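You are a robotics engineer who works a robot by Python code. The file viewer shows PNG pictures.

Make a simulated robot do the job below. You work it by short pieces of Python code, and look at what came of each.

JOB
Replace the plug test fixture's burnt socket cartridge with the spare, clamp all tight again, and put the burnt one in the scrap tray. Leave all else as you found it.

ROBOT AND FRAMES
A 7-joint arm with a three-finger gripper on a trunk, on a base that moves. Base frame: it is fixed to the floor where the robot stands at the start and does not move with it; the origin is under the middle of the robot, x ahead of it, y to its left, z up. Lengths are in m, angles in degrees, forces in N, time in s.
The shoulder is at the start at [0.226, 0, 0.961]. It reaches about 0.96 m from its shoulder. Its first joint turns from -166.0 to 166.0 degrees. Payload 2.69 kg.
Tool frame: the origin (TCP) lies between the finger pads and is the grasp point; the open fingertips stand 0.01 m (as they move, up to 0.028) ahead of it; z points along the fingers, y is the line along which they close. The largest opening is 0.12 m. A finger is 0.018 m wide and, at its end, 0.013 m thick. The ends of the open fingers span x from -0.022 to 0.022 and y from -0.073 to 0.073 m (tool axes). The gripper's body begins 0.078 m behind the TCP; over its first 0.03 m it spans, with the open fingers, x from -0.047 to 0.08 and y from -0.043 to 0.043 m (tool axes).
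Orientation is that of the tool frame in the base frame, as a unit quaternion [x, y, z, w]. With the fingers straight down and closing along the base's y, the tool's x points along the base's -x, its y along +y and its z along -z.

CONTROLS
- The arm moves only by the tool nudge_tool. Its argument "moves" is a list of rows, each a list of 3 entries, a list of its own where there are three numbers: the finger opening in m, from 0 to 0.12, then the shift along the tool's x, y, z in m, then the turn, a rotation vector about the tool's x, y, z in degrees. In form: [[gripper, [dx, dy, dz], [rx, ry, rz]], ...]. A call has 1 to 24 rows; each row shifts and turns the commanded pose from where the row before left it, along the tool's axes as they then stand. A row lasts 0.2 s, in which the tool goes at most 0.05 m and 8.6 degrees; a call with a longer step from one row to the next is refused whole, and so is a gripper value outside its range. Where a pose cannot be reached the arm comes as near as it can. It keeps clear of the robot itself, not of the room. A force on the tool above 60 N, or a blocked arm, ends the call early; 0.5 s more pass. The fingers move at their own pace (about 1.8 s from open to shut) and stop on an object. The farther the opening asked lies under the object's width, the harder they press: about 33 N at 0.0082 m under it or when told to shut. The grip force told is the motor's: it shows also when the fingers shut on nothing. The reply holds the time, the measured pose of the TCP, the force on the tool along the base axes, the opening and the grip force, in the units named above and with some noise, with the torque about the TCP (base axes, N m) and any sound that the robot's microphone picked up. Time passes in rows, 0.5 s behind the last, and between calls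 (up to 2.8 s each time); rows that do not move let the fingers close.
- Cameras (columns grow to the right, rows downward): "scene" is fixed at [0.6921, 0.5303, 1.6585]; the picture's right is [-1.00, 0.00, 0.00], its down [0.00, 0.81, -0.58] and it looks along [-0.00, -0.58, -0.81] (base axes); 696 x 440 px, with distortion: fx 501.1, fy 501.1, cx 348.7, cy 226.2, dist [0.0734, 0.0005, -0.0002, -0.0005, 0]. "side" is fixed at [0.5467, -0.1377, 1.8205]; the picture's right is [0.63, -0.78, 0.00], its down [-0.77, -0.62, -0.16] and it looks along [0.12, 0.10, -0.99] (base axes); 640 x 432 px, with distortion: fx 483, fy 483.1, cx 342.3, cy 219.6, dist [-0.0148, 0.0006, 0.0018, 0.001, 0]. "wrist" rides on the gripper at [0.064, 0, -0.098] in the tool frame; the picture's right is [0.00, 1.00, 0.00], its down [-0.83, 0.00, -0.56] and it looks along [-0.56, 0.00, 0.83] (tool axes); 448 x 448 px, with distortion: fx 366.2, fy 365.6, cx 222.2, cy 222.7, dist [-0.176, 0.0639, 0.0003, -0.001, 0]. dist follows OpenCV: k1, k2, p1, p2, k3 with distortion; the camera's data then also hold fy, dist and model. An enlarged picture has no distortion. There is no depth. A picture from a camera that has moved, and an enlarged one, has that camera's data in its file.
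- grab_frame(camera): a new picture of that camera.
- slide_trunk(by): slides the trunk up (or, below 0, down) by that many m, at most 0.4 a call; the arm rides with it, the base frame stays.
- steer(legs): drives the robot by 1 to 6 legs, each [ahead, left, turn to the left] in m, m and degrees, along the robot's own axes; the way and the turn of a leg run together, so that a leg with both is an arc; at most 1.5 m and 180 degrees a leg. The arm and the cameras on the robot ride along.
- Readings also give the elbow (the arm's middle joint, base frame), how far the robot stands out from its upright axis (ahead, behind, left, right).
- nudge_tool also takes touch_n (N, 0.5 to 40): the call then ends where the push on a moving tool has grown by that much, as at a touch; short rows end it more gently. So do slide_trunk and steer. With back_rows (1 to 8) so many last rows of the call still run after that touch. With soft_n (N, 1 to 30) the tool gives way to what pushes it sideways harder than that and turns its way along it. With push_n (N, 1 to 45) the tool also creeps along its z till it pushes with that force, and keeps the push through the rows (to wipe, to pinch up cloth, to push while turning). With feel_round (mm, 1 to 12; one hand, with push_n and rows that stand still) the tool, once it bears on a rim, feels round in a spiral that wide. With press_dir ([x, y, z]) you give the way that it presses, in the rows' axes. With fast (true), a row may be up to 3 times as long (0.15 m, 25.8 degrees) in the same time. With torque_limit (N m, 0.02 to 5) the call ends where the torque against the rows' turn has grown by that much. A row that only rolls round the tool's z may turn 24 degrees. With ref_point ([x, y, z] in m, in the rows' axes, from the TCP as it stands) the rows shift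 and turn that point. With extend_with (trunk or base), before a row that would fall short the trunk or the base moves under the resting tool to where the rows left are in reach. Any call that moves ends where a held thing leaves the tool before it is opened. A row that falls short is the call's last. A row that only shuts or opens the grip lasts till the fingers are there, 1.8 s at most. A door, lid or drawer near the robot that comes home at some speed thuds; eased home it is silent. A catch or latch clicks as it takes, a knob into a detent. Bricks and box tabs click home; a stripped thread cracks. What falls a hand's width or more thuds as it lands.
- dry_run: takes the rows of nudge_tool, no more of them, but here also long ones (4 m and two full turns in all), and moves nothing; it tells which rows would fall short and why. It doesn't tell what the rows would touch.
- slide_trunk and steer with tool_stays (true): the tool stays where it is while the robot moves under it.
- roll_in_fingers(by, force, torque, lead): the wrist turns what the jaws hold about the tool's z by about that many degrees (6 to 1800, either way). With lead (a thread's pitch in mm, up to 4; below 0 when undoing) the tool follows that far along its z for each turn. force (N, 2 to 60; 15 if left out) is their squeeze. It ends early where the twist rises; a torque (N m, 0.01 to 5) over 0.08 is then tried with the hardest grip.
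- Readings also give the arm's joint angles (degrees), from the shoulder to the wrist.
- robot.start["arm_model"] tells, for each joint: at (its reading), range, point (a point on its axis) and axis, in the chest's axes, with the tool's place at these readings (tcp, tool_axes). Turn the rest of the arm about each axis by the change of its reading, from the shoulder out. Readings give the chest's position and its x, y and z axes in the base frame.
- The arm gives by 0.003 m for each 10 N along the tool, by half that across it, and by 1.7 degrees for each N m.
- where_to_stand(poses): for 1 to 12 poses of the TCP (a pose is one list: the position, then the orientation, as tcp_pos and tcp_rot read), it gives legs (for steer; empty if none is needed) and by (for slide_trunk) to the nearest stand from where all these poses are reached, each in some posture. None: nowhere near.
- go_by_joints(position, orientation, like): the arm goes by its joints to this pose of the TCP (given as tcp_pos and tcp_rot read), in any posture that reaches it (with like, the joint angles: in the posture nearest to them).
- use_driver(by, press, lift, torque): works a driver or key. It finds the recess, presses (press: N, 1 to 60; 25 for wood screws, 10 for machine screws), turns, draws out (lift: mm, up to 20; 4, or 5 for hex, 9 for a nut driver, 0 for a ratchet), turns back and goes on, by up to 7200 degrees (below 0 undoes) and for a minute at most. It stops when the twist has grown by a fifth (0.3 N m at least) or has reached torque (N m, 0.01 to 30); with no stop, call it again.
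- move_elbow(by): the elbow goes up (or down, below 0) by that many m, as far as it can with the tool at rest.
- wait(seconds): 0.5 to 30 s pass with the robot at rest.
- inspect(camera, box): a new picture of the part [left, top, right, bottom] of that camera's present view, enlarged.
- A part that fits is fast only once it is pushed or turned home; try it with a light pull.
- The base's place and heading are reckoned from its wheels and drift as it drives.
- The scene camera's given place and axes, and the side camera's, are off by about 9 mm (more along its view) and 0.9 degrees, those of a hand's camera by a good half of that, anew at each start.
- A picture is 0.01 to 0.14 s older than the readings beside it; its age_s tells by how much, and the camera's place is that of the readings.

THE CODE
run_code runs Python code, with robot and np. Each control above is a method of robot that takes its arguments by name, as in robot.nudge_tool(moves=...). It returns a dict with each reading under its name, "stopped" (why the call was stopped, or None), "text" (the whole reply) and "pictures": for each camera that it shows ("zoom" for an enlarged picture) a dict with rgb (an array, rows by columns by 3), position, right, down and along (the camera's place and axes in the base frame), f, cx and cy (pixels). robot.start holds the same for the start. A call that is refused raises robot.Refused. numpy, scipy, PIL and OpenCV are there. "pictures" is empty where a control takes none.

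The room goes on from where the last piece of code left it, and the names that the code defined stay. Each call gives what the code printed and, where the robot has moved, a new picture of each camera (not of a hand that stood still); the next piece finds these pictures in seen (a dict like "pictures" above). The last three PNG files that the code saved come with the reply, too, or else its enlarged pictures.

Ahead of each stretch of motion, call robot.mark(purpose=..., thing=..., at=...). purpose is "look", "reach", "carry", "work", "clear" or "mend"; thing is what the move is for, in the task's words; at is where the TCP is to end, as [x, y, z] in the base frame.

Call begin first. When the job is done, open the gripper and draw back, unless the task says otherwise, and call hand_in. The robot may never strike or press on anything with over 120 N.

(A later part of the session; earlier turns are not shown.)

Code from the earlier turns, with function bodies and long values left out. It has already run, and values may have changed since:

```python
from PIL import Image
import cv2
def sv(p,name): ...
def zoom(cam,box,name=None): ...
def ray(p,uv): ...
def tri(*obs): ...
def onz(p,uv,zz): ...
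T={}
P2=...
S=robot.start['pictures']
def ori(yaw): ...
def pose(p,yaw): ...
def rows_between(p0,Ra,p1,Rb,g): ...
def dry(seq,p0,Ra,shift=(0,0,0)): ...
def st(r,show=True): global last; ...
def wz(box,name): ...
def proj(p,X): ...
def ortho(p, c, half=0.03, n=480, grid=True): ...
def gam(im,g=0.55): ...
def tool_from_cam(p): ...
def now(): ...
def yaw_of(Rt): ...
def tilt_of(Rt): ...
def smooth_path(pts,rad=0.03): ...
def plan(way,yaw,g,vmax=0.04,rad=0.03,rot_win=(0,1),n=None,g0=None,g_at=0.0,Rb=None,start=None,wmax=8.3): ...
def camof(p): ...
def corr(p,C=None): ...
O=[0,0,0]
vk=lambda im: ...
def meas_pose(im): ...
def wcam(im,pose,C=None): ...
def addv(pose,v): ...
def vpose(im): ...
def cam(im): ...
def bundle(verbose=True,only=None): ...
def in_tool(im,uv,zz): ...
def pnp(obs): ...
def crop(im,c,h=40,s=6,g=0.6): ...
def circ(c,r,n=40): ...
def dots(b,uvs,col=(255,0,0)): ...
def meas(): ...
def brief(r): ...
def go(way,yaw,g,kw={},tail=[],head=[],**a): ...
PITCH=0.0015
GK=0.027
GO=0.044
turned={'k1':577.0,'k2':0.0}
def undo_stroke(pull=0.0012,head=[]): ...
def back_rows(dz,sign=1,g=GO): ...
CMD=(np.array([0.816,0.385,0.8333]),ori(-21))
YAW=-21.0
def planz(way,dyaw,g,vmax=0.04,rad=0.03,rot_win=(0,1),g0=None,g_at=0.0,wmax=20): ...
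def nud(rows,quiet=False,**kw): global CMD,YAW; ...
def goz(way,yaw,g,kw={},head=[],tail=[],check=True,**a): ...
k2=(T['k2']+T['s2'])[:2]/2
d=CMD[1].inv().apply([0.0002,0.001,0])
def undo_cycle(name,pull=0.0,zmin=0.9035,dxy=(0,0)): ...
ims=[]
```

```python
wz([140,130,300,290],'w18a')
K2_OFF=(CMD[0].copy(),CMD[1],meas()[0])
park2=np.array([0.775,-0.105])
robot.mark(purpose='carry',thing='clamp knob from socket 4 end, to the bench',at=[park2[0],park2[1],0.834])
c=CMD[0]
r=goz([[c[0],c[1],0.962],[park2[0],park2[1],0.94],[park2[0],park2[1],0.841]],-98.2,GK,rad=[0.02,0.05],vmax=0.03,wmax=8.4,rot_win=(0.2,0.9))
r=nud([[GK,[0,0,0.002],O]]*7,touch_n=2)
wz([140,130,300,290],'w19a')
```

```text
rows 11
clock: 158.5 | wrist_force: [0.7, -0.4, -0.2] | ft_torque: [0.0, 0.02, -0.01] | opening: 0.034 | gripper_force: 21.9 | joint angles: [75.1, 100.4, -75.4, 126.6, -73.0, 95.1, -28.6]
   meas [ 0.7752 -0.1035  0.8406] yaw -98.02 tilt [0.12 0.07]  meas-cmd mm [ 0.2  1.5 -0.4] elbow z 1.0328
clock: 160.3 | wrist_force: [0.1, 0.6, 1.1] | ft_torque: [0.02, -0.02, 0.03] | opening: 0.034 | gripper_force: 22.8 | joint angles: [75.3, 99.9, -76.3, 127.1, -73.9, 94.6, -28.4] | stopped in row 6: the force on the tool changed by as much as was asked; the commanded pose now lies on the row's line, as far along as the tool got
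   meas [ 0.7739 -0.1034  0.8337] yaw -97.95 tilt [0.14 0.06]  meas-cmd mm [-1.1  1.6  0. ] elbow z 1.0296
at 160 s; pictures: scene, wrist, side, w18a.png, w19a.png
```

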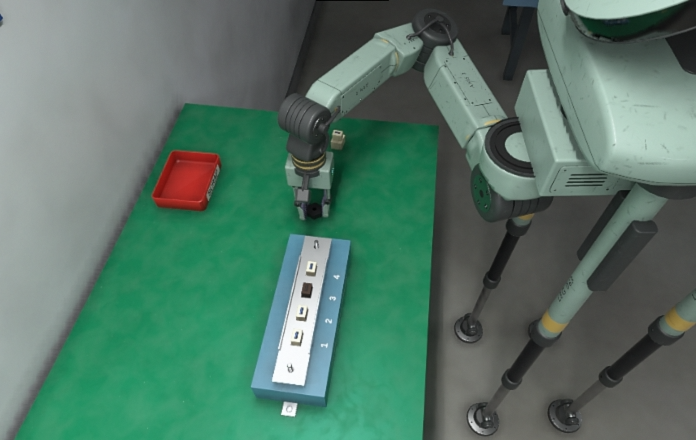

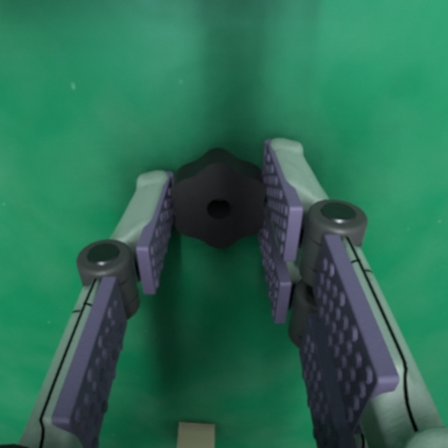

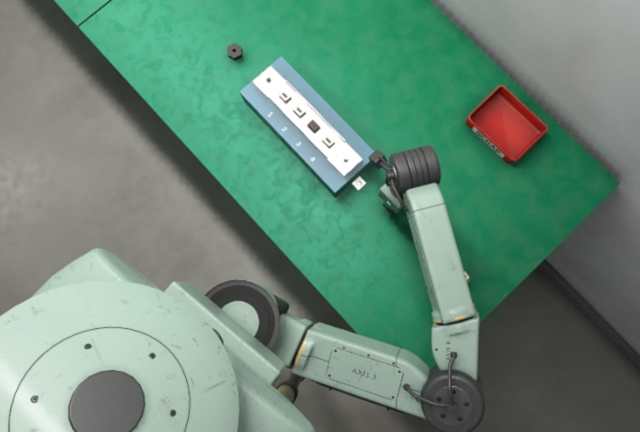

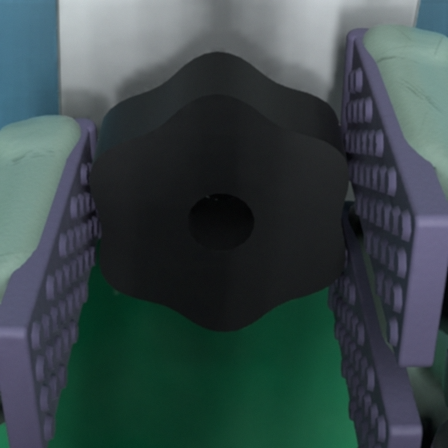

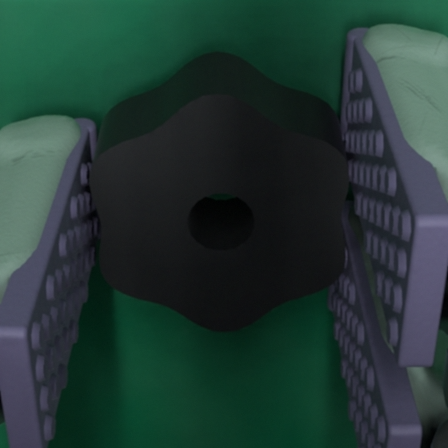

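```python
PARK2=(CMD[0].copy(),YAW)
zoom('side',[238,52,378,192],'sd_pl0'); zoom('scene',[230,220,380,425],'sc_pl0')
robot.mark(purpose='clear',thing='clamp knob set on the bench',at=[park2[0],park2[1],0.88])
r=nud([[0.046,O,O]],quiet=True)
wz([140,130,300,290],'w20a')
pc=(T['s1']+T['s2'])[:2]/2; AX=(T['s1']-T['s2'])*[1,1,0]; AX/=np.linalg.norm(AX); LAT=np.array([AX[1],-AX[0],0])
FY=np.degrees(np.arctan2(AX[1],AX[0]))-180; print(pc,FY)
robot.mark(purpose='reach',thing='clamp plate of the fixture',at=[pc[0],pc[1],0.8945])
r=goz([[park2[0],park2[1],0.955],[pc[0],pc[1],0.955],[pc[0],pc[1],0.922]],FY,0.066,rad=[0.05,0.03],wmax=8.4)
wz([100,60,340,300],'w21a')
for k in ('c1','c2','c3','c4','s2'): print(k,proj(cam('w21a'),T[k]))
```

```text
[0.7799 0.1403] -98.32586556621837
rows 12
clock: 163.6 | wrist_force: [-0.5, -0.2, 0.1] | ft_torque: [0.01, -0.02, 0.04] | opening: 0.0658 | gripper_force: 0.2 | joint angles: [36.2, 112.1, -73.0, 113.6, -63.0, 95.6, -0.1]
   meas [0.7791 0.1423 0.9203] yaw -98.00 tilt [ 0.14 -0.03]  meas-cmd mm [-0.8  2.  -1.7] elbow z 1.1055
c1 [227.8917 -95.8156]
c2 [225.6895 146.0232]
c3 [224.2147 315.1227]
c4 [223.6724 439.6956]
s2 [222.8256 562.3926]
at 164 s; pictures: scene, wrist, side, sc_pl0.png, w20a.png, w21a.png
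```

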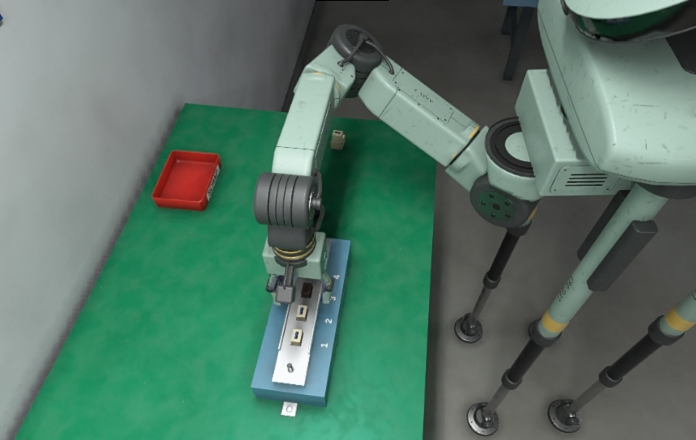

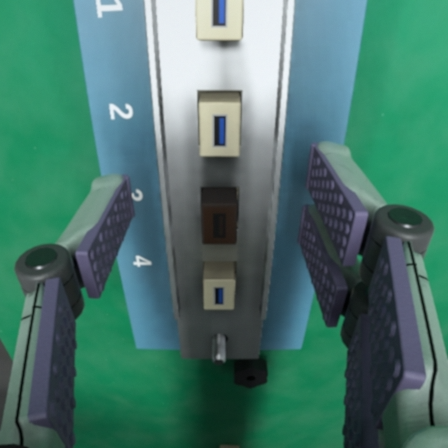

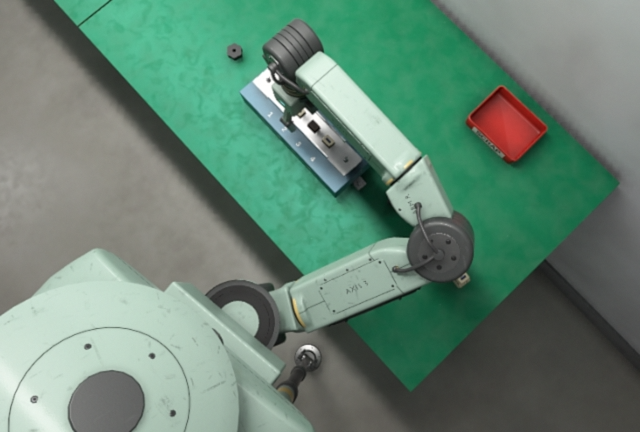

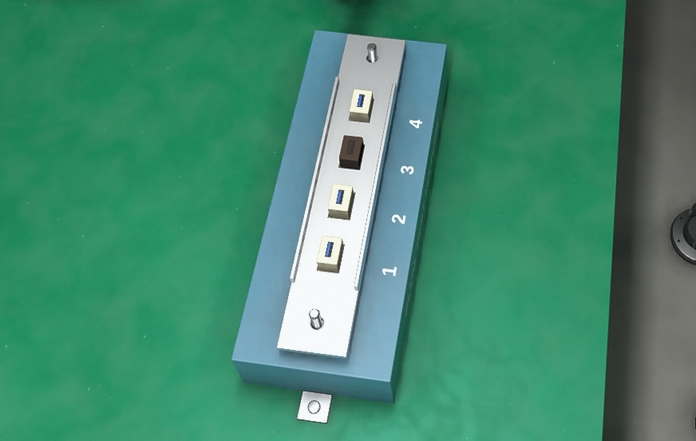

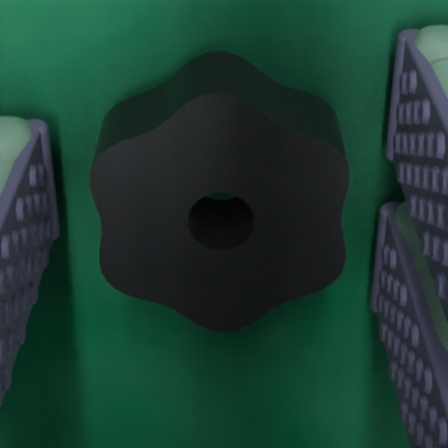

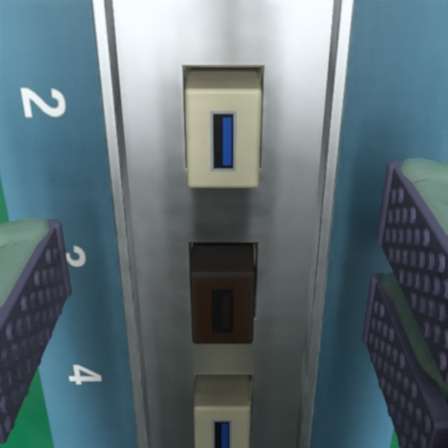

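```python
wz([120,250,320,450],'w21b')
for k in ('box--','box+-','s2','c4'): print(k,proj(cam('w21b'),T[k]))
r=goz([[pc[0],pc[1]-0.0005,0.8952]],FY,0.062,vmax=0.012,tail=[[0.038,O,O],[0.038,O,O]])
wz([100,20,340,260],'w22a'); wz([110,220,330,440],'w22b')
for n in ('w22a','w22b'):
    for k in ('c2','c3','c4','s2','box--','box+-'): print(n,k,proj(cam(n),T[k]))
```

```text
Traceback (most recent call last):
  File "code40", line 2, in <module>
    wz([120,250,320,450],'w21b')
    ~~^^^^^^^^^^^^^^^^^^^^^^^^^^
  File "code8", line 3, in wz
    z=zoom('wrist',box,name); z['tcp']=np.array(last['tcp_pos']); z['rot']=np.array(last['tcp_rot']); return z
  File "code2", line 4, in zoom
    r=robot.inspect(camera=cam,box=box); z=r['pictures']['zoom']
Refused: 450 is not a number from 0 to 448
at 164 s; pictures: none, as the robot has not moved
```

```python
wz([120,248,320,448],'w21b')
for k in ('box--','box+-','s2','c4'): print(k,proj(cam('w21b'),T[k]))
r=goz([[pc[0],pc[1]-0.0005,0.8952]],FY,0.062,vmax=0.012,tail=[[0.038,O,O],[0.038,O,O]])
wz([100,20,340,260],'w22a'); wz([110,220,330,440],'w22b')
for n in ('w22a','w22b'):
    for k in ('c2','c3','c4','s2','box--','box+-'): print(n,k,proj(cam(n),T[k]))
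```

```text
box-- [ 49.4947 214.9131]
box+- [394.7567 215.4327]
s2 [222.6516 245.3367]
c4 [223.6328 103.1567]
rows 6
clock: 165.6 | wrist_force: [0.2, 0.4, 0.1] | mean force: [0.35, -0.3, -0.17] | ft_torque: [0.0, 0.0, 0.0] | opening: 0.052 | gripper_force: 33.1 | joint angles: [36.5, 110.5, -75.4, 115.8, -65.4, 93.4, 0.6]
   meas [0.7792 0.141  0.8939] yaw -98.06 tilt [0.13 0.04]  meas-cmd mm [-0.7  1.2 -1.3] elbow z 1.0959
w22a c2 [224.1872 267.4247]
w22a c3 [222.9592 452.5808]
w22a c4 [222.7089 582.3341]
w22a s2 [222.075  707.7963]
w22a box-- [ 61.587  665.3054]
w22a box+- [382.1376 665.4285]
w22b c2 [ 224.0923 -117.7366]
w22b c3 [222.7582  83.4173]
w22b c4 [222.4863 224.3817]
w22b s2 [221.7976 360.6841]
w22b box-- [ 47.4431 314.5219]
w22b box+- [395.69   314.6556]
at 166 s; pictures: scene, wrist, side, w21b.png, w22a.png, w22b.png
```

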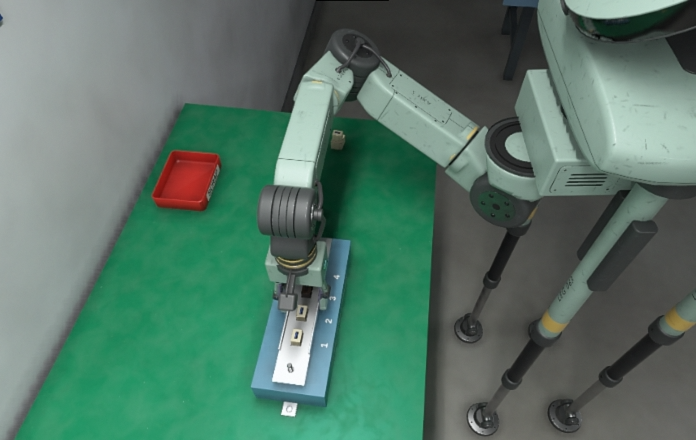

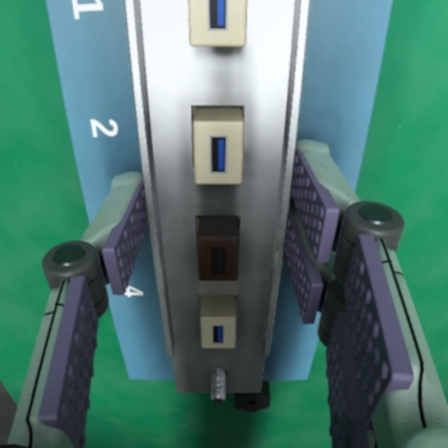

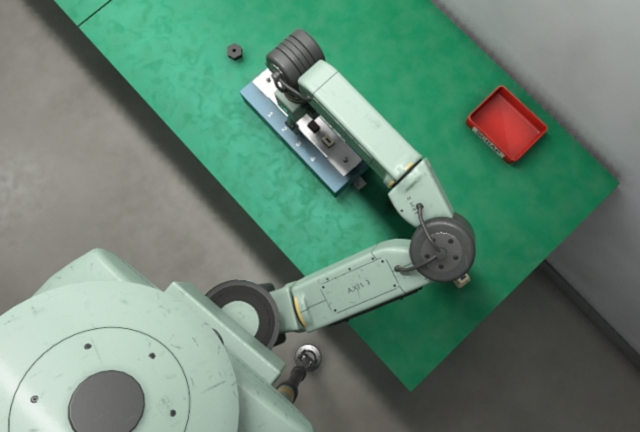

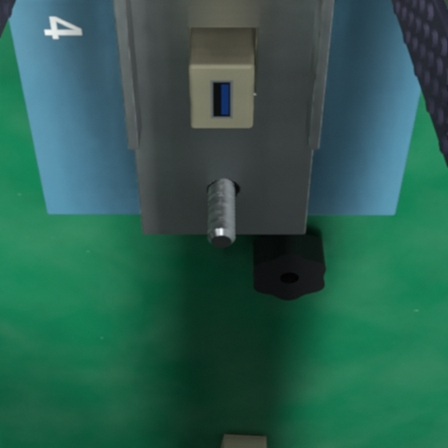

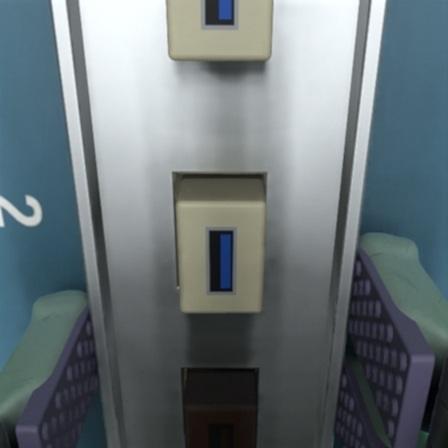

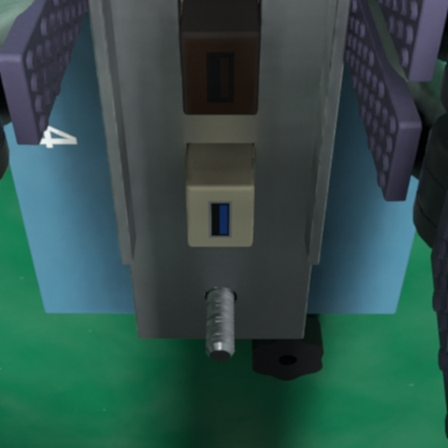

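```python
GP=0.038
PL_ON=(CMD[0].copy(),CMD[1],YAW,meas()[0])
plp=np.r_[pc,0]+LAT*0.135
robot.mark(purpose='carry',thing='clamp plate, to the bench behind the fixture',at=[plp[0],plp[1],0.829])
r=nud([[GP,[0,0,-d],O] for d in (0.002,0.003,0.003,0.003,0.003,0.004,0.004,0.004,0.004,0.004)],touch_n=14)
wz([100,20,340,260],'w23a'); wz([110,220,330,440],'w23b'); zoom('scene',[250,280,350,400],'sc_l1')
```

```text
clock: 168.1 | wrist_force: [0.5, -0.4, -2.2] | ft_torque: [0.02, 0.0, -0.04] | opening: 0.052 | gripper_force: 33.1 | joint angles: [36.3, 112.6, -72.3, 112.9, -62.2, 96.2, -0.4]
   meas [0.7798 0.1404 0.9275] yaw -98.05 tilt [ 0.09 -0.03]  meas-cmd mm [-0.1  0.6 -1.7] elbow z 1.1084
at 168 s; pictures: scene, wrist, side, w23a.png, w23b.png, sc_l1.png
```

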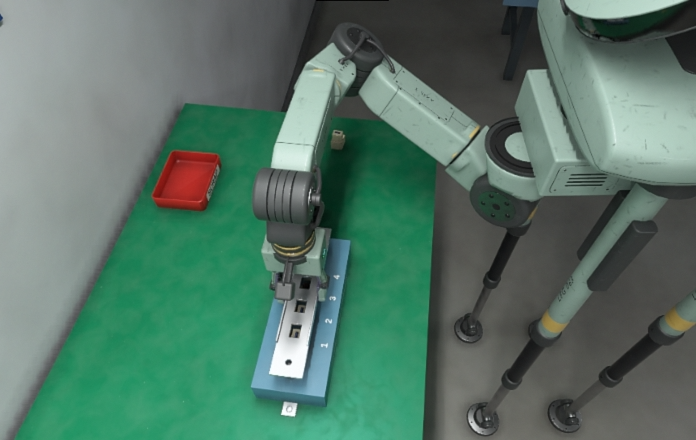

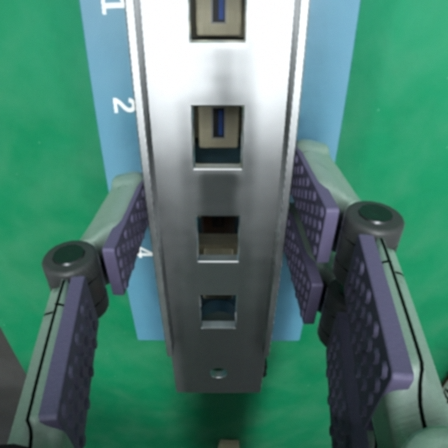

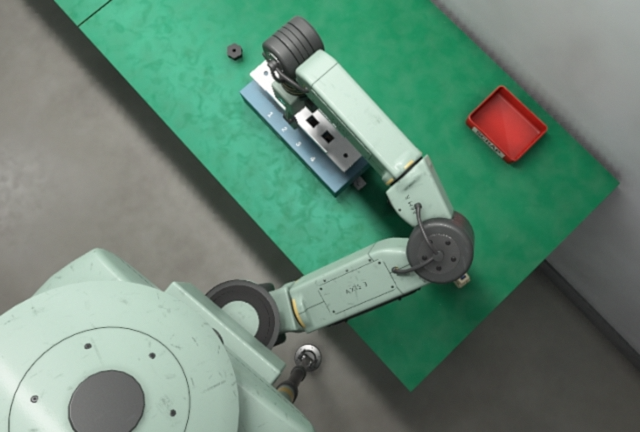

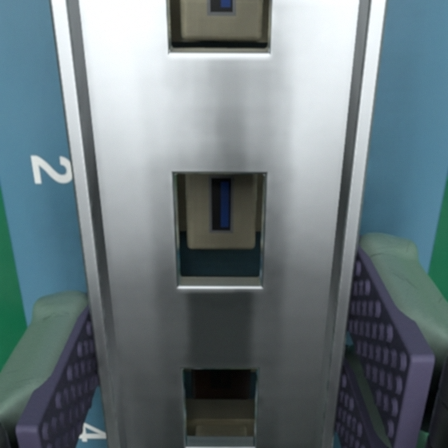

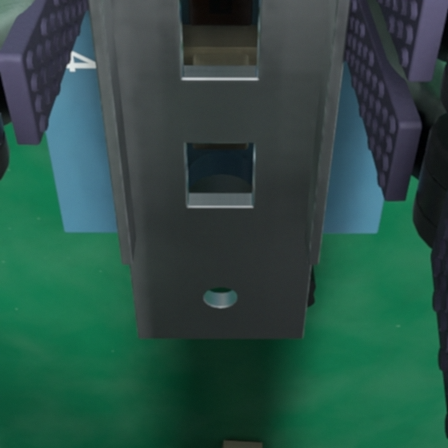

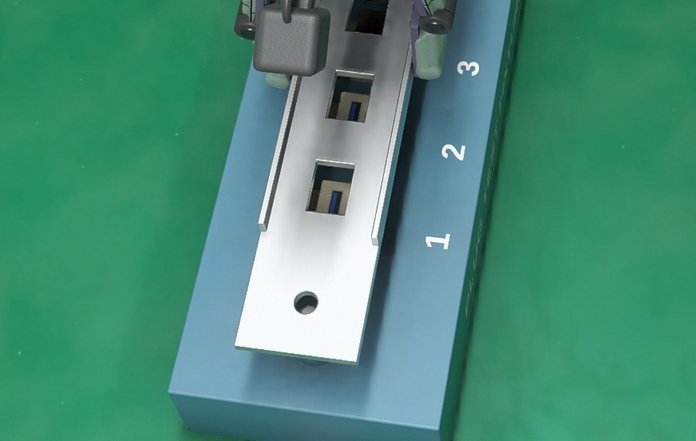

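```python
r=goz([[plp[0],plp[1],0.94],[plp[0],plp[1],0.837]],FY,GP,rad=0.035,vmax=0.028)
r=nud([[GP,[0,0,0.002],O]]*7,touch_n=3)
wz([100,20,340,260],'w24a'); wz([110,220,330,440],'w24b'); zoom('scene',[265,230,345,385],'sc_open')
```

```text
rows 11
clock: 170.8 | wrist_force: [0.2, 0.9, -1.9] | ft_torque: [0.01, 0.05, 0.01] | opening: 0.052 | gripper_force: 32.9 | joint angles: [30.9, 103.7, -86.1, 95.0, -76.0, 92.5, -17.2]
   meas [0.9128 0.1221 0.8371] yaw -98.06 tilt [ 0.11 -0.08]  meas-cmd mm [-0.6  1.3  0.1] elbow z 1.0465
clock: 172.4 | wrist_force: [-0.2, 0.6, -2.6] | ft_torque: [0.01, 0.02, 0.01] | opening: 0.052 | gripper_force: 32.7 | joint angles: [30.9, 103.3, -86.6, 95.3, -76.5, 92.0, -17.1] | stopped in row 6: the force on the tool changed by as much as was asked; the commanded pose now lies on the row's line, as far along as the tool got
   meas [0.9135 0.1228 0.831 ] yaw -97.99 tilt [ 0.06 -0.02]  meas-cmd mm [ 0.1  2.1 -0. ] elbow z 1.0434
at 172 s; pictures: scene, wrist, side, w24a.png, w24b.png, sc_open.png
```

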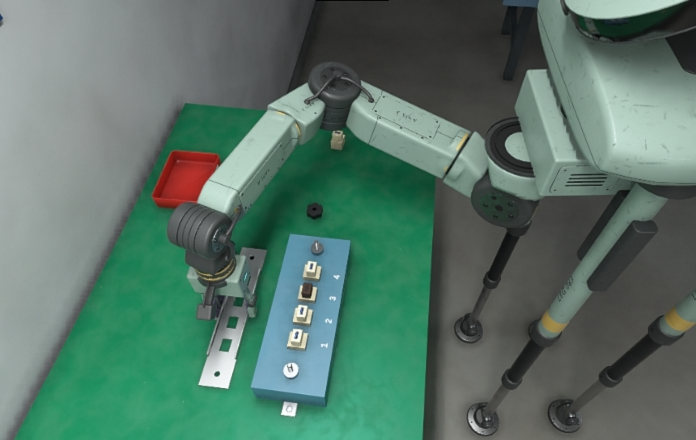

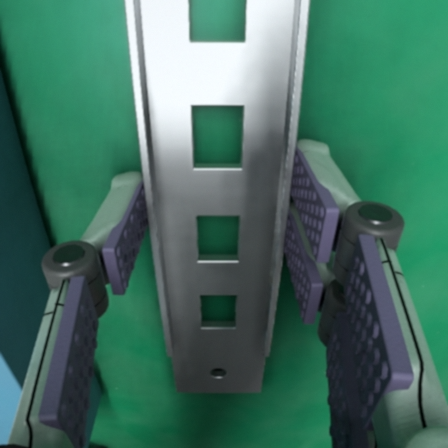

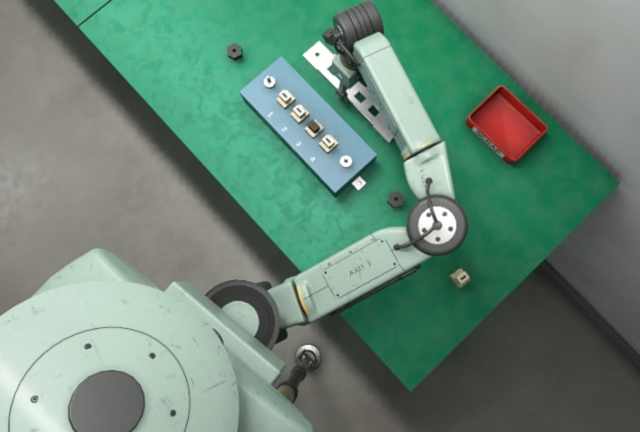

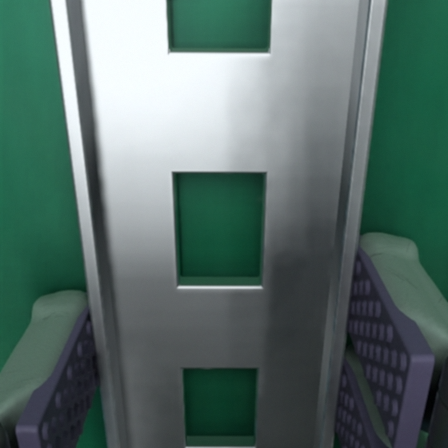

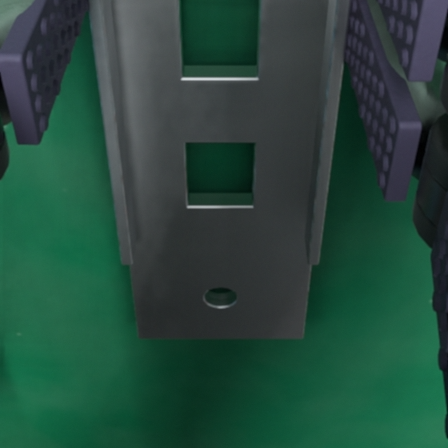

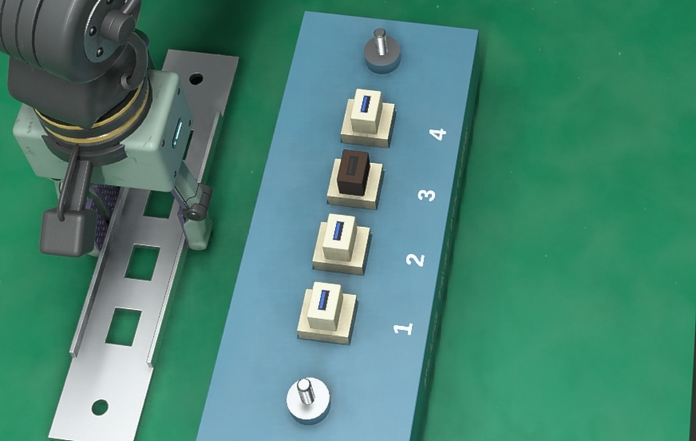

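```python
r=nud([[GP,[0,0,0.0015],O],[0.064,O,O]])
PL_PARK=(CMD[0].copy(),YAW,meas()[0])
wz([100,20,340,260],'w25a'); wz([110,220,330,440],'w25b')
zoom('side',[270,85,345,160],'sd_open'); zoom('scene',[280,255,335,330],'sc_open2')
c3=T['c3']+AX*0.0005
robot.mark(purpose='reach',thing='burnt socket cartridge',at=[c3[0],c3[1],0.896])
r=goz([[plp[0],plp[1],0.95],[c3[0],c3[1],0.95],[c3[0],c3[1]-0.001,0.921]],FY,0.03,rad=[0.045,0.025],vmax=0.03,g0=0.064,g_at=0.15)
wz([140,90,300,250],'w26a')
for k in ('c2','c3','c4'): print(k,proj(cam('w26a'),T[k]))
```

```text
clock: 173.3 | wrist_force: [0.7, -0.4, -0.4] | ft_torque: [0.0, 0.01, 0.02] | opening: 0.0635 | gripper_force: 0.0 | joint angles: [31.0, 103.2, -86.7, 95.7, -76.6, 91.8, -16.8]
   meas [0.9122 0.1229 0.8287] yaw -98.05 tilt [0.17 0.05]  meas-cmd mm [-1.2  2.1 -0.8] elbow z 1.0456
rows 12
clock: 176.2 | wrist_force: [-0.5, -0.5, 0.1] | ft_torque: [-0.05, 0.01, -0.02] | opening: 0.0298 | gripper_force: 0.0 | joint angles: [40.3, 111.8, -71.9, 115.8, -62.5, 95.6, -1.7]
   meas [0.7773 0.1184 0.9204] yaw -98.10 tilt [0.01 0.03]  meas-cmd mm [ 0.6  0.2 -0.6] elbow z 1.1034
c2 [214.8514 -55.6029]
c3 [214.8577 256.3933]
c4 [215.7846 480.4227]
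at 176 s; pictures: scene, wrist, side, sd_open.png, sc_open2.png, w26a.png
```

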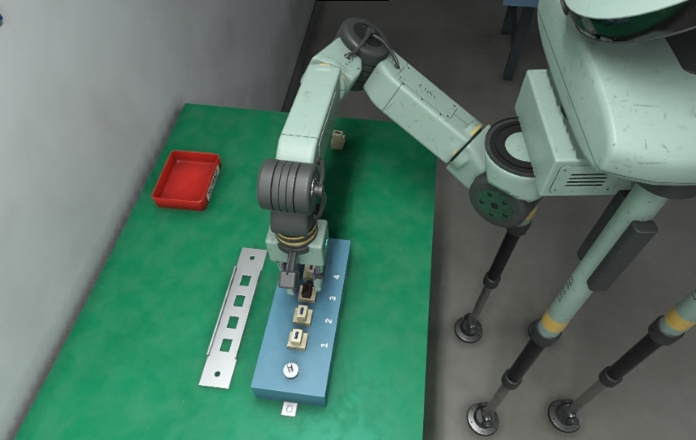

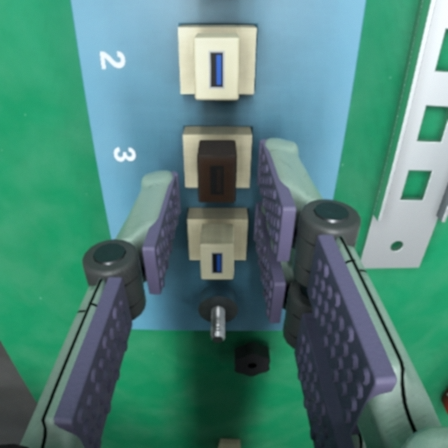

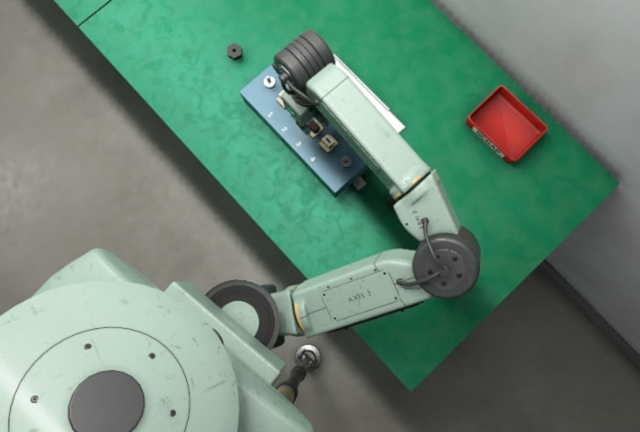

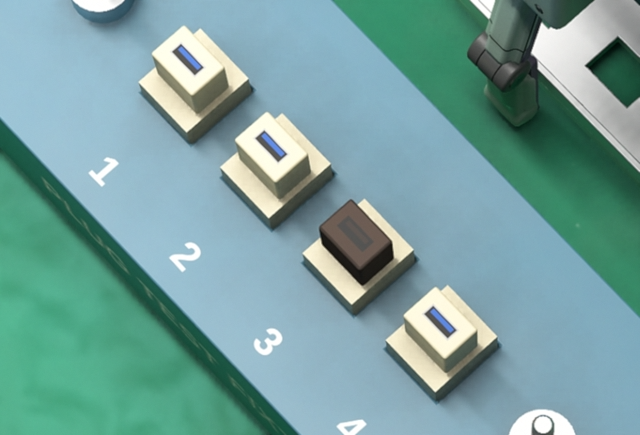

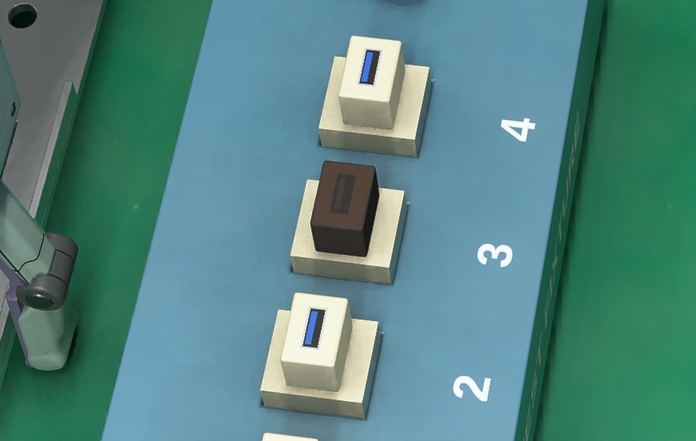

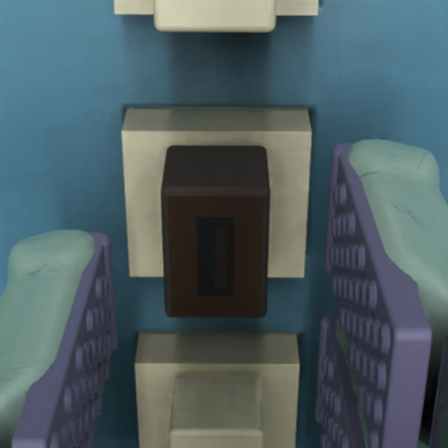

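```python
print(in_tool('w26a',(215.5,257),0.8815))
GC=0.006
t=CMD[0]-LAT*0.0008+AX*0.0002; t[2]=0.8965
r=goz([t],FY,0.027,vmax=0.012,tail=[[GC,O,O],[GC,O,O]])
wz([140,130,300,290],'w27a'); wz([100,0,340,240],'w27b'); wz([110,220,330,440],'w27c')
```

```text
(array([0.7767, 0.1186, 0.8815]), array([ 0.0001, -0.0006,  0.0389]))
rows 6
clock: 178.2 | wrist_force: [0.4, 0.7, 0.0] | mean force: [0.16, -0.49, 0.0] | ft_torque: [-0.01, 0.02, 0.01] | opening: 0.016 | gripper_force: 32.0 | joint angles: [40.2, 110.3, -74.5, 117.8, -64.8, 93.4, -0.9]
   meas [0.7763 0.1199 0.8941] yaw -98.17 tilt [-0.07  0.02]  meas-cmd mm [ 0.4  1.4 -2.4] elbow z 1.0951
at 178 s; pictures: scene, wrist, side, w27a.png, w27b.png, w27c.png
```

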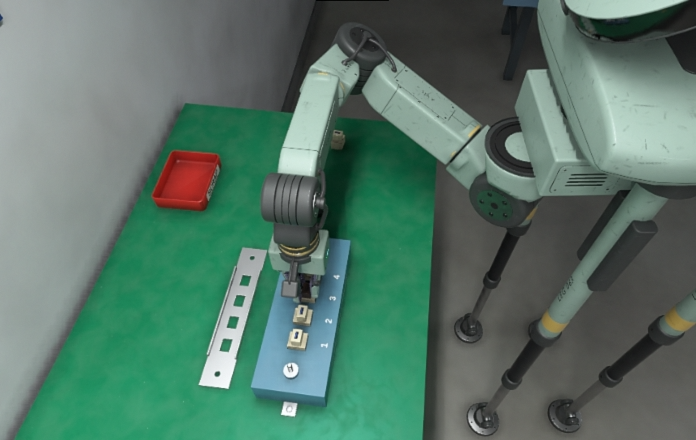

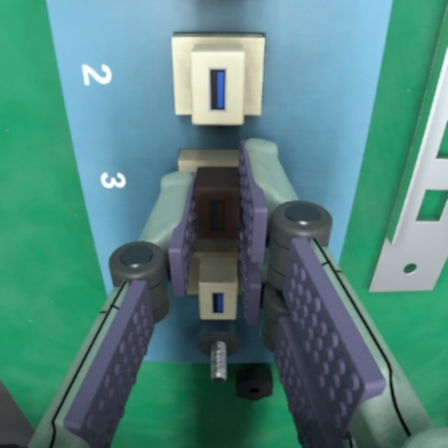

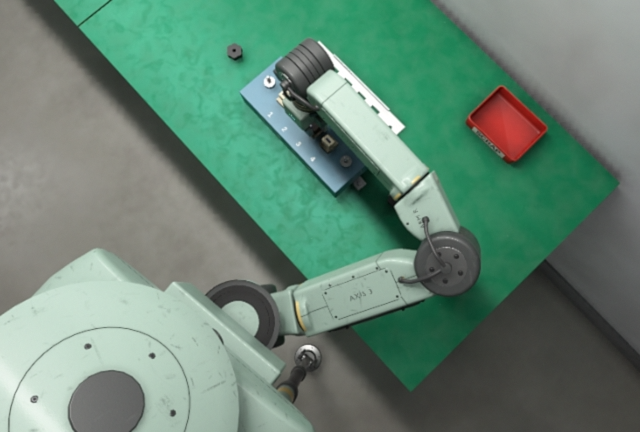

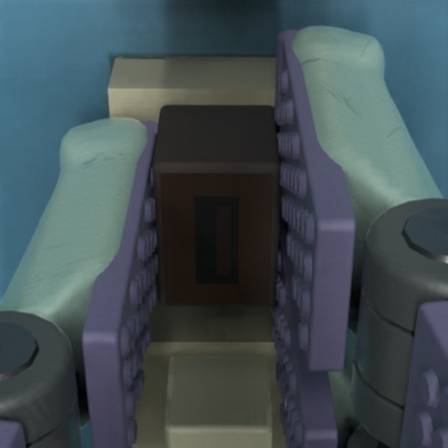

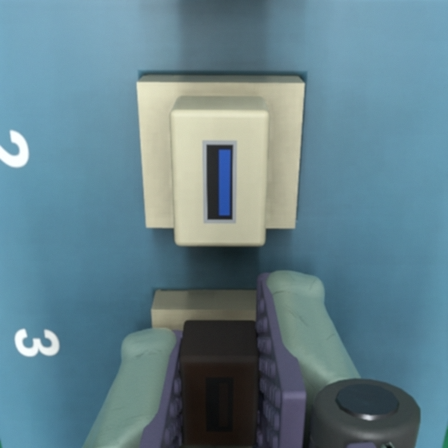

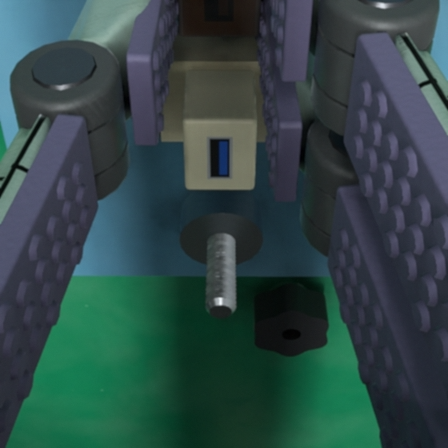

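```python
C_ON=(CMD[0].copy(),CMD[1],YAW,meas()[0])
for k,v in P2.items(): T[k]=tri(*[(cam(im),uv) for im,uv in v])[0]; print(k,T[k])
trc=np.mean([T[k] for k in P2],0); print(trc)
sc=corr(S['scene']); sd=corr(S['side'])
print('wall foot',onz(sc,(285,110),0),onz(sc,(318,2),0)); print('table back',onz(sd,(619,184),0.8),onz(sd,(432,0),0.8))
tp=trc-LAT*0.012+AX*0.012
robot.mark(purpose='carry',thing='burnt socket cartridge, to the scrap tray',at=[tp[0],tp[1],0.854])
r=nud([[GC,[0,0,-d],O] for d in (0.002,0.003,0.004,0.005,0.005,0.005)],touch_n=15)
wz([140,90,300,250],'w28a')
rows=planz([[CMD[0][0],CMD[0][1],0.975],[tp[0],tp[1],0.93],[tp[0],tp[1],0.863]],-60-YAW,GC,rad=[0.02,0.04],wmax=8.4,rot_win=(0.1,0.9))
print(len(rows),robot.dry_run(moves=rows)['text'])
```

```text
tr++ [ 1.1138 -0.1288  0.8333]
tr-+ [ 1.0115 -0.1159  0.8327]
tr-- [ 0.9951 -0.2491  0.8342]
tr+- [ 1.0982 -0.2621  0.8324]
[ 1.0546 -0.189   0.8331]
wall foot [ 1.0172 -1.3418  0.    ] [ 0.8825 -2.2613  0.    ]
table back [ 1.1109 -0.4615  0.8   ] [1.2041 0.1201 0.8   ]
clock: 179.8 | wrist_force: [0.3, 0.3, -0.6] | ft_torque: [-0.02, 0.0, -0.01] | opening: 0.016 | gripper_force: 31.9 | joint angles: [40.3, 111.9, -71.9, 115.8, -62.4, 95.5, -1.6]
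   meas [0.7757 0.1187 0.9191] yaw -98.20 tilt [-0.03  0.06]  meas-cmd mm [-0.2  0.2 -1.4] elbow z 1.1037
15 every row is in reach
at 180 s; pictures: scene, wrist, side, w28a.png
```

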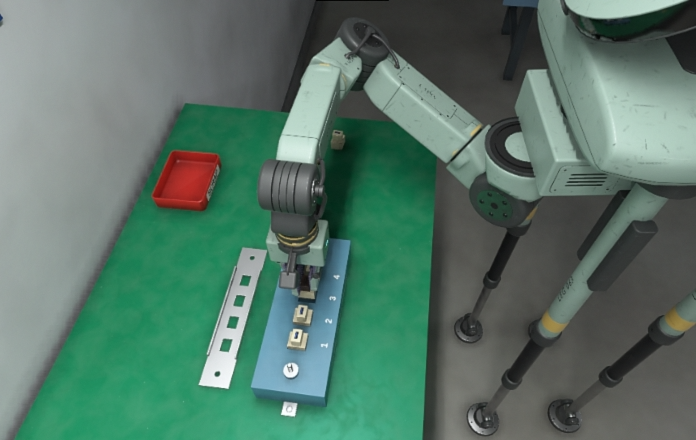

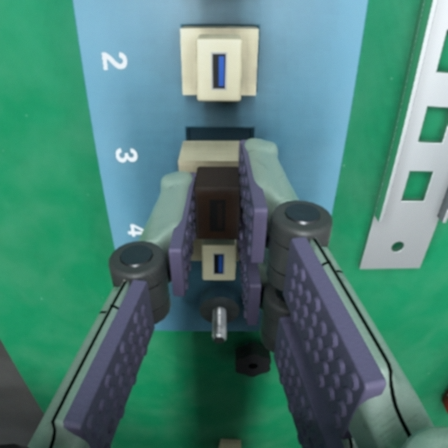

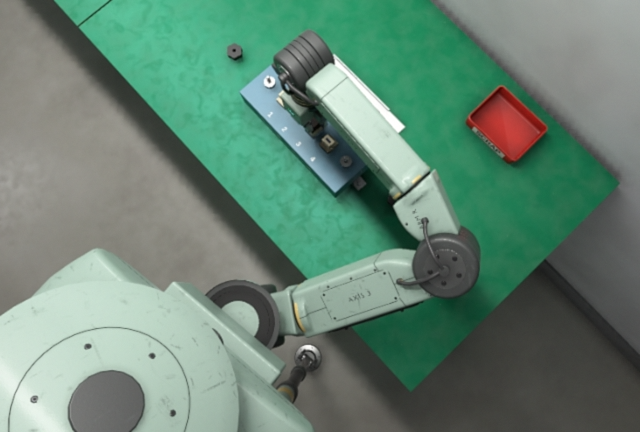

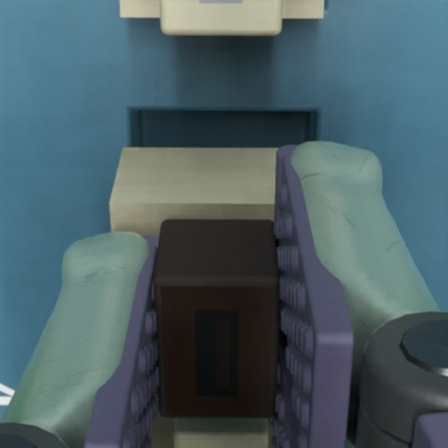

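```python
r=nud(rows)
if not r['stopped']:
    r=nud([[GC,[0,0,0.002],O]]*8,touch_n=2)
zoom('scene',[130,120,260,230],'sc_tr2'); zoom('scene',[280,265,335,320],'sc_pocket'); zoom('side',[295,112,337,148],'sd_pocket')
```

```text
clock: 183.3 | wrist_force: [-0.6, 0.9, 0.0] | ft_torque: [-0.02, 0.0, 0.01] | opening: 0.016 | gripper_force: 32.6 | joint angles: [41.6, 99.9, -83.2, 58.6, -85.1, 101.1, -102.4]
   meas [ 1.0447 -0.1735  0.8611] yaw -59.87 tilt [-0.03 -0.17]  meas-cmd mm [ 0.2  1.8 -1.9] elbow z 1.0251
clock: 184.7 | wrist_force: [0.5, -0.6, 0.5] | ft_torque: [0.02, -0.01, 0.01] | opening: 0.016 | gripper_force: 31.6 | joint angles: [41.8, 99.5, -83.4, 58.9, -85.3, 100.6, -102.2] | stopped in row 5: the force on the tool changed by as much as was asked; the commanded pose now lies on the row's line, as far along as the tool got
   meas [ 1.0458 -0.1743  0.8558] yaw -59.85 tilt [-0.05 -0.1 ]  meas-cmd mm [ 1.3  1.1 -0. ] elbow z 1.0217
at 185 s; pictures: scene, wrist, side, sc_tr2.png, sc_pocket.png, sd_pocket.png
```

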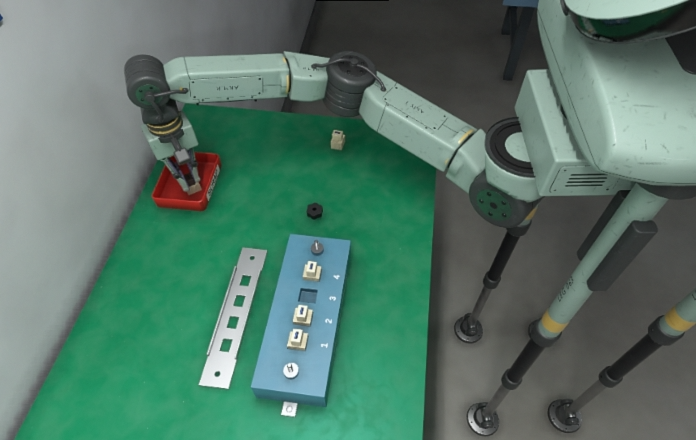

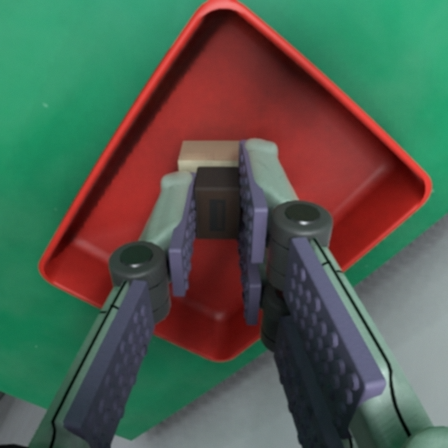

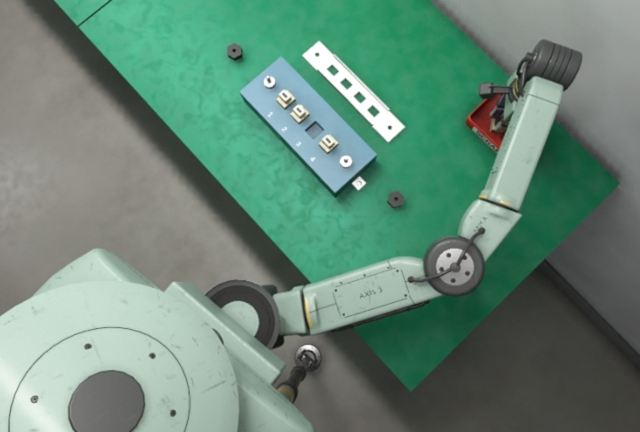

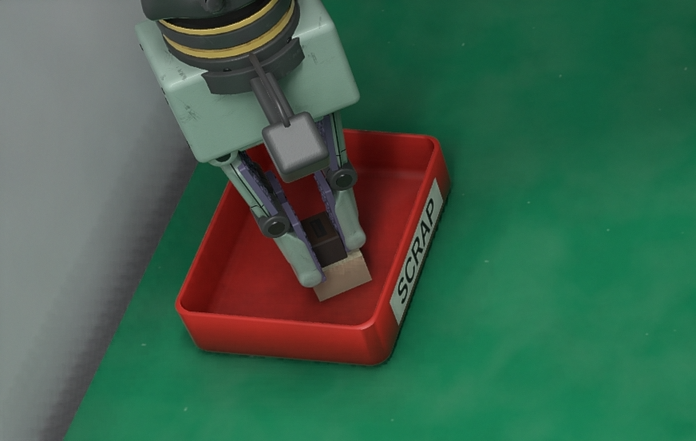

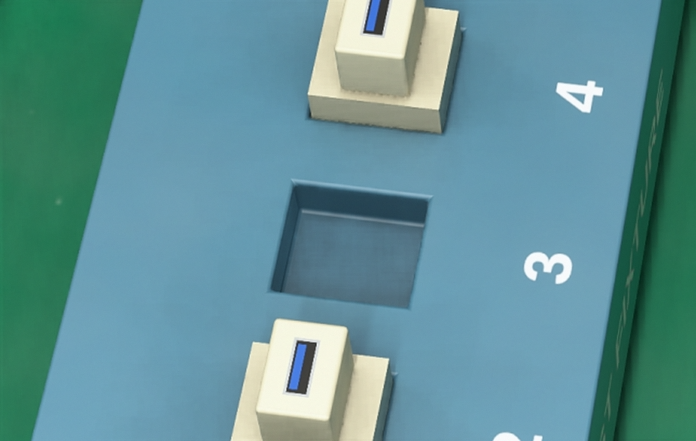

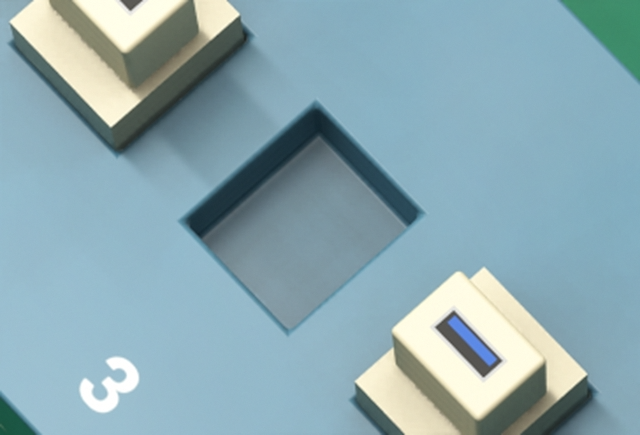

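```python
for k,uv in (('sp_base_b',(150,285)),('sp_base_a',(303,300)),('sp_base_c',(123,367)),('sp_foot_b',(158,160))): print(k,T[k],onz(cam('w17sp'),uv,T[k][2]))
cs=[onz(cam('sd_sp'),uv,0.8198) for uv in ((325,101),(205,193),(315,334),(434,242))]
e1=cs[0]-cs[1]+cs[3]-cs[2]; e2=cs[1]-cs[2]+cs[0]-cs[3]
sy=(np.degrees(np.arctan2(e1[1],e1[0]))+np.degrees(np.arctan2(e2[1],e2[0]))-90)/2
print(sy,np.linalg.norm(e1)/2,np.linalg.norm(e2)/2,np.mean(cs,0),T['sp'])
pk=[onz(cam('sd_pocket'),uv,0.852) for uv in ((317,99),(178,220),(288,336),(427,213))]; print('pocket',np.mean(pk,0),np.linalg.norm(pk[0]-pk[1]),np.linalg.norm(pk[1]-pk[2]))
sp=T['sp'].copy()
robot.mark(purpose='clear',thing='burnt cartridge in the scrap tray',at=[tp[0],tp[1],0.91])
r=nud([[GC,[0,0,0.0007],O],[0.032,O,O]],quiet=True)
robot.mark(purpose='reach',thing='spare socket cartridge',at=[sp[0],sp[1],0.851])
r=goz([[tp[0],tp[1],0.925],[sp[0],sp[1],0.915],[sp[0],sp[1]-0.001,0.879]],sy,0.032,rad=[0.035,0.025],wmax=8.4,rot_win=(0.1,0.95))
wz([140,90,300,250],'w29a'); print(proj(cam('w29a'),sp))
```

```text
sp_base_b [ 0.7183 -0.2921  0.8201] [ 0.7181 -0.2896  0.8201]
sp_base_a [ 0.7438 -0.2988  0.8198] [ 0.7432 -0.2968  0.8198]
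sp_base_c [ 0.7109 -0.321   0.8196] [ 0.7103 -0.3193  0.8196]
sp_foot_b [ 0.7186 -0.2921  0.799 ] [ 0.7182 -0.2902  0.799 ]
-14.626690766310492 0.026181915345608802 0.029815804820810653 [ 0.7273 -0.3099  0.8198] [ 0.7274 -0.3099  0.8378]
pocket [0.7769 0.1187 0.852 ] 0.03260219508950138 0.028512678420871858
rows 14
clock: 188.7 | wrist_force: [0.2, 0.8, -1.1] | ft_torque: [0.0, -0.02, -0.01] | opening: 0.032 | gripper_force: 0.0 | joint angles: [99.7, 101.5, -73.0, 115.1, -72.1, 100.2, -146.8]
   meas [ 0.7287 -0.3108  0.8792] yaw -14.65 tilt [-0.01  0.06]  meas-cmd mm [1.2 0.1 0.2] elbow z 1.0389
[222.9295 241.5241]
at 189 s; pictures: scene, wrist, side, w29a.png
```

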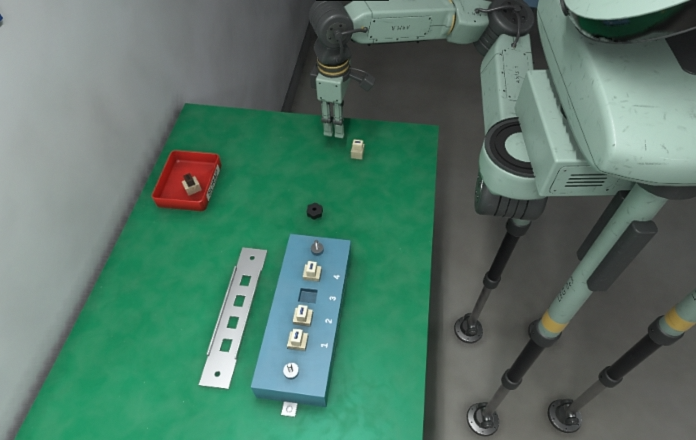

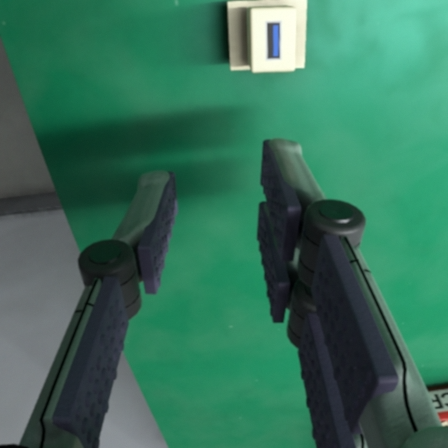

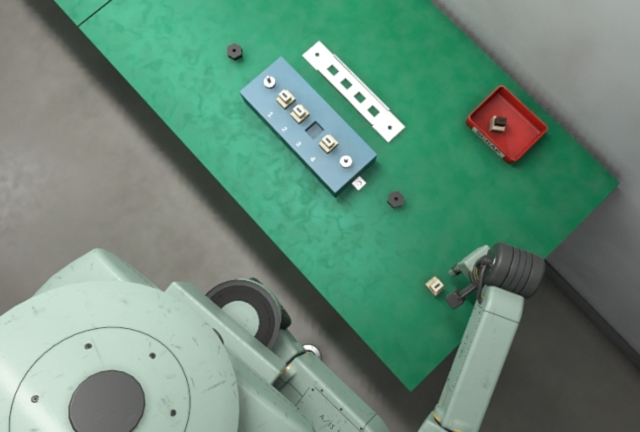

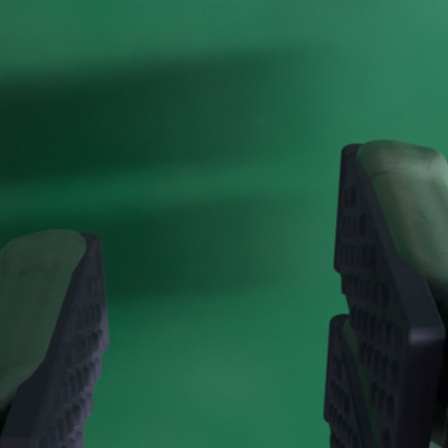

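```python
wz([210,0,320,110],'w29b'); zoom('side',[414,268,456,304],'sd_sp2'); zoom('scene',[330,125,390,175],'sc_sp2')
```

```text
at 189 s; pictures: w29b.png, sd_sp2.png, sc_sp2.png
```

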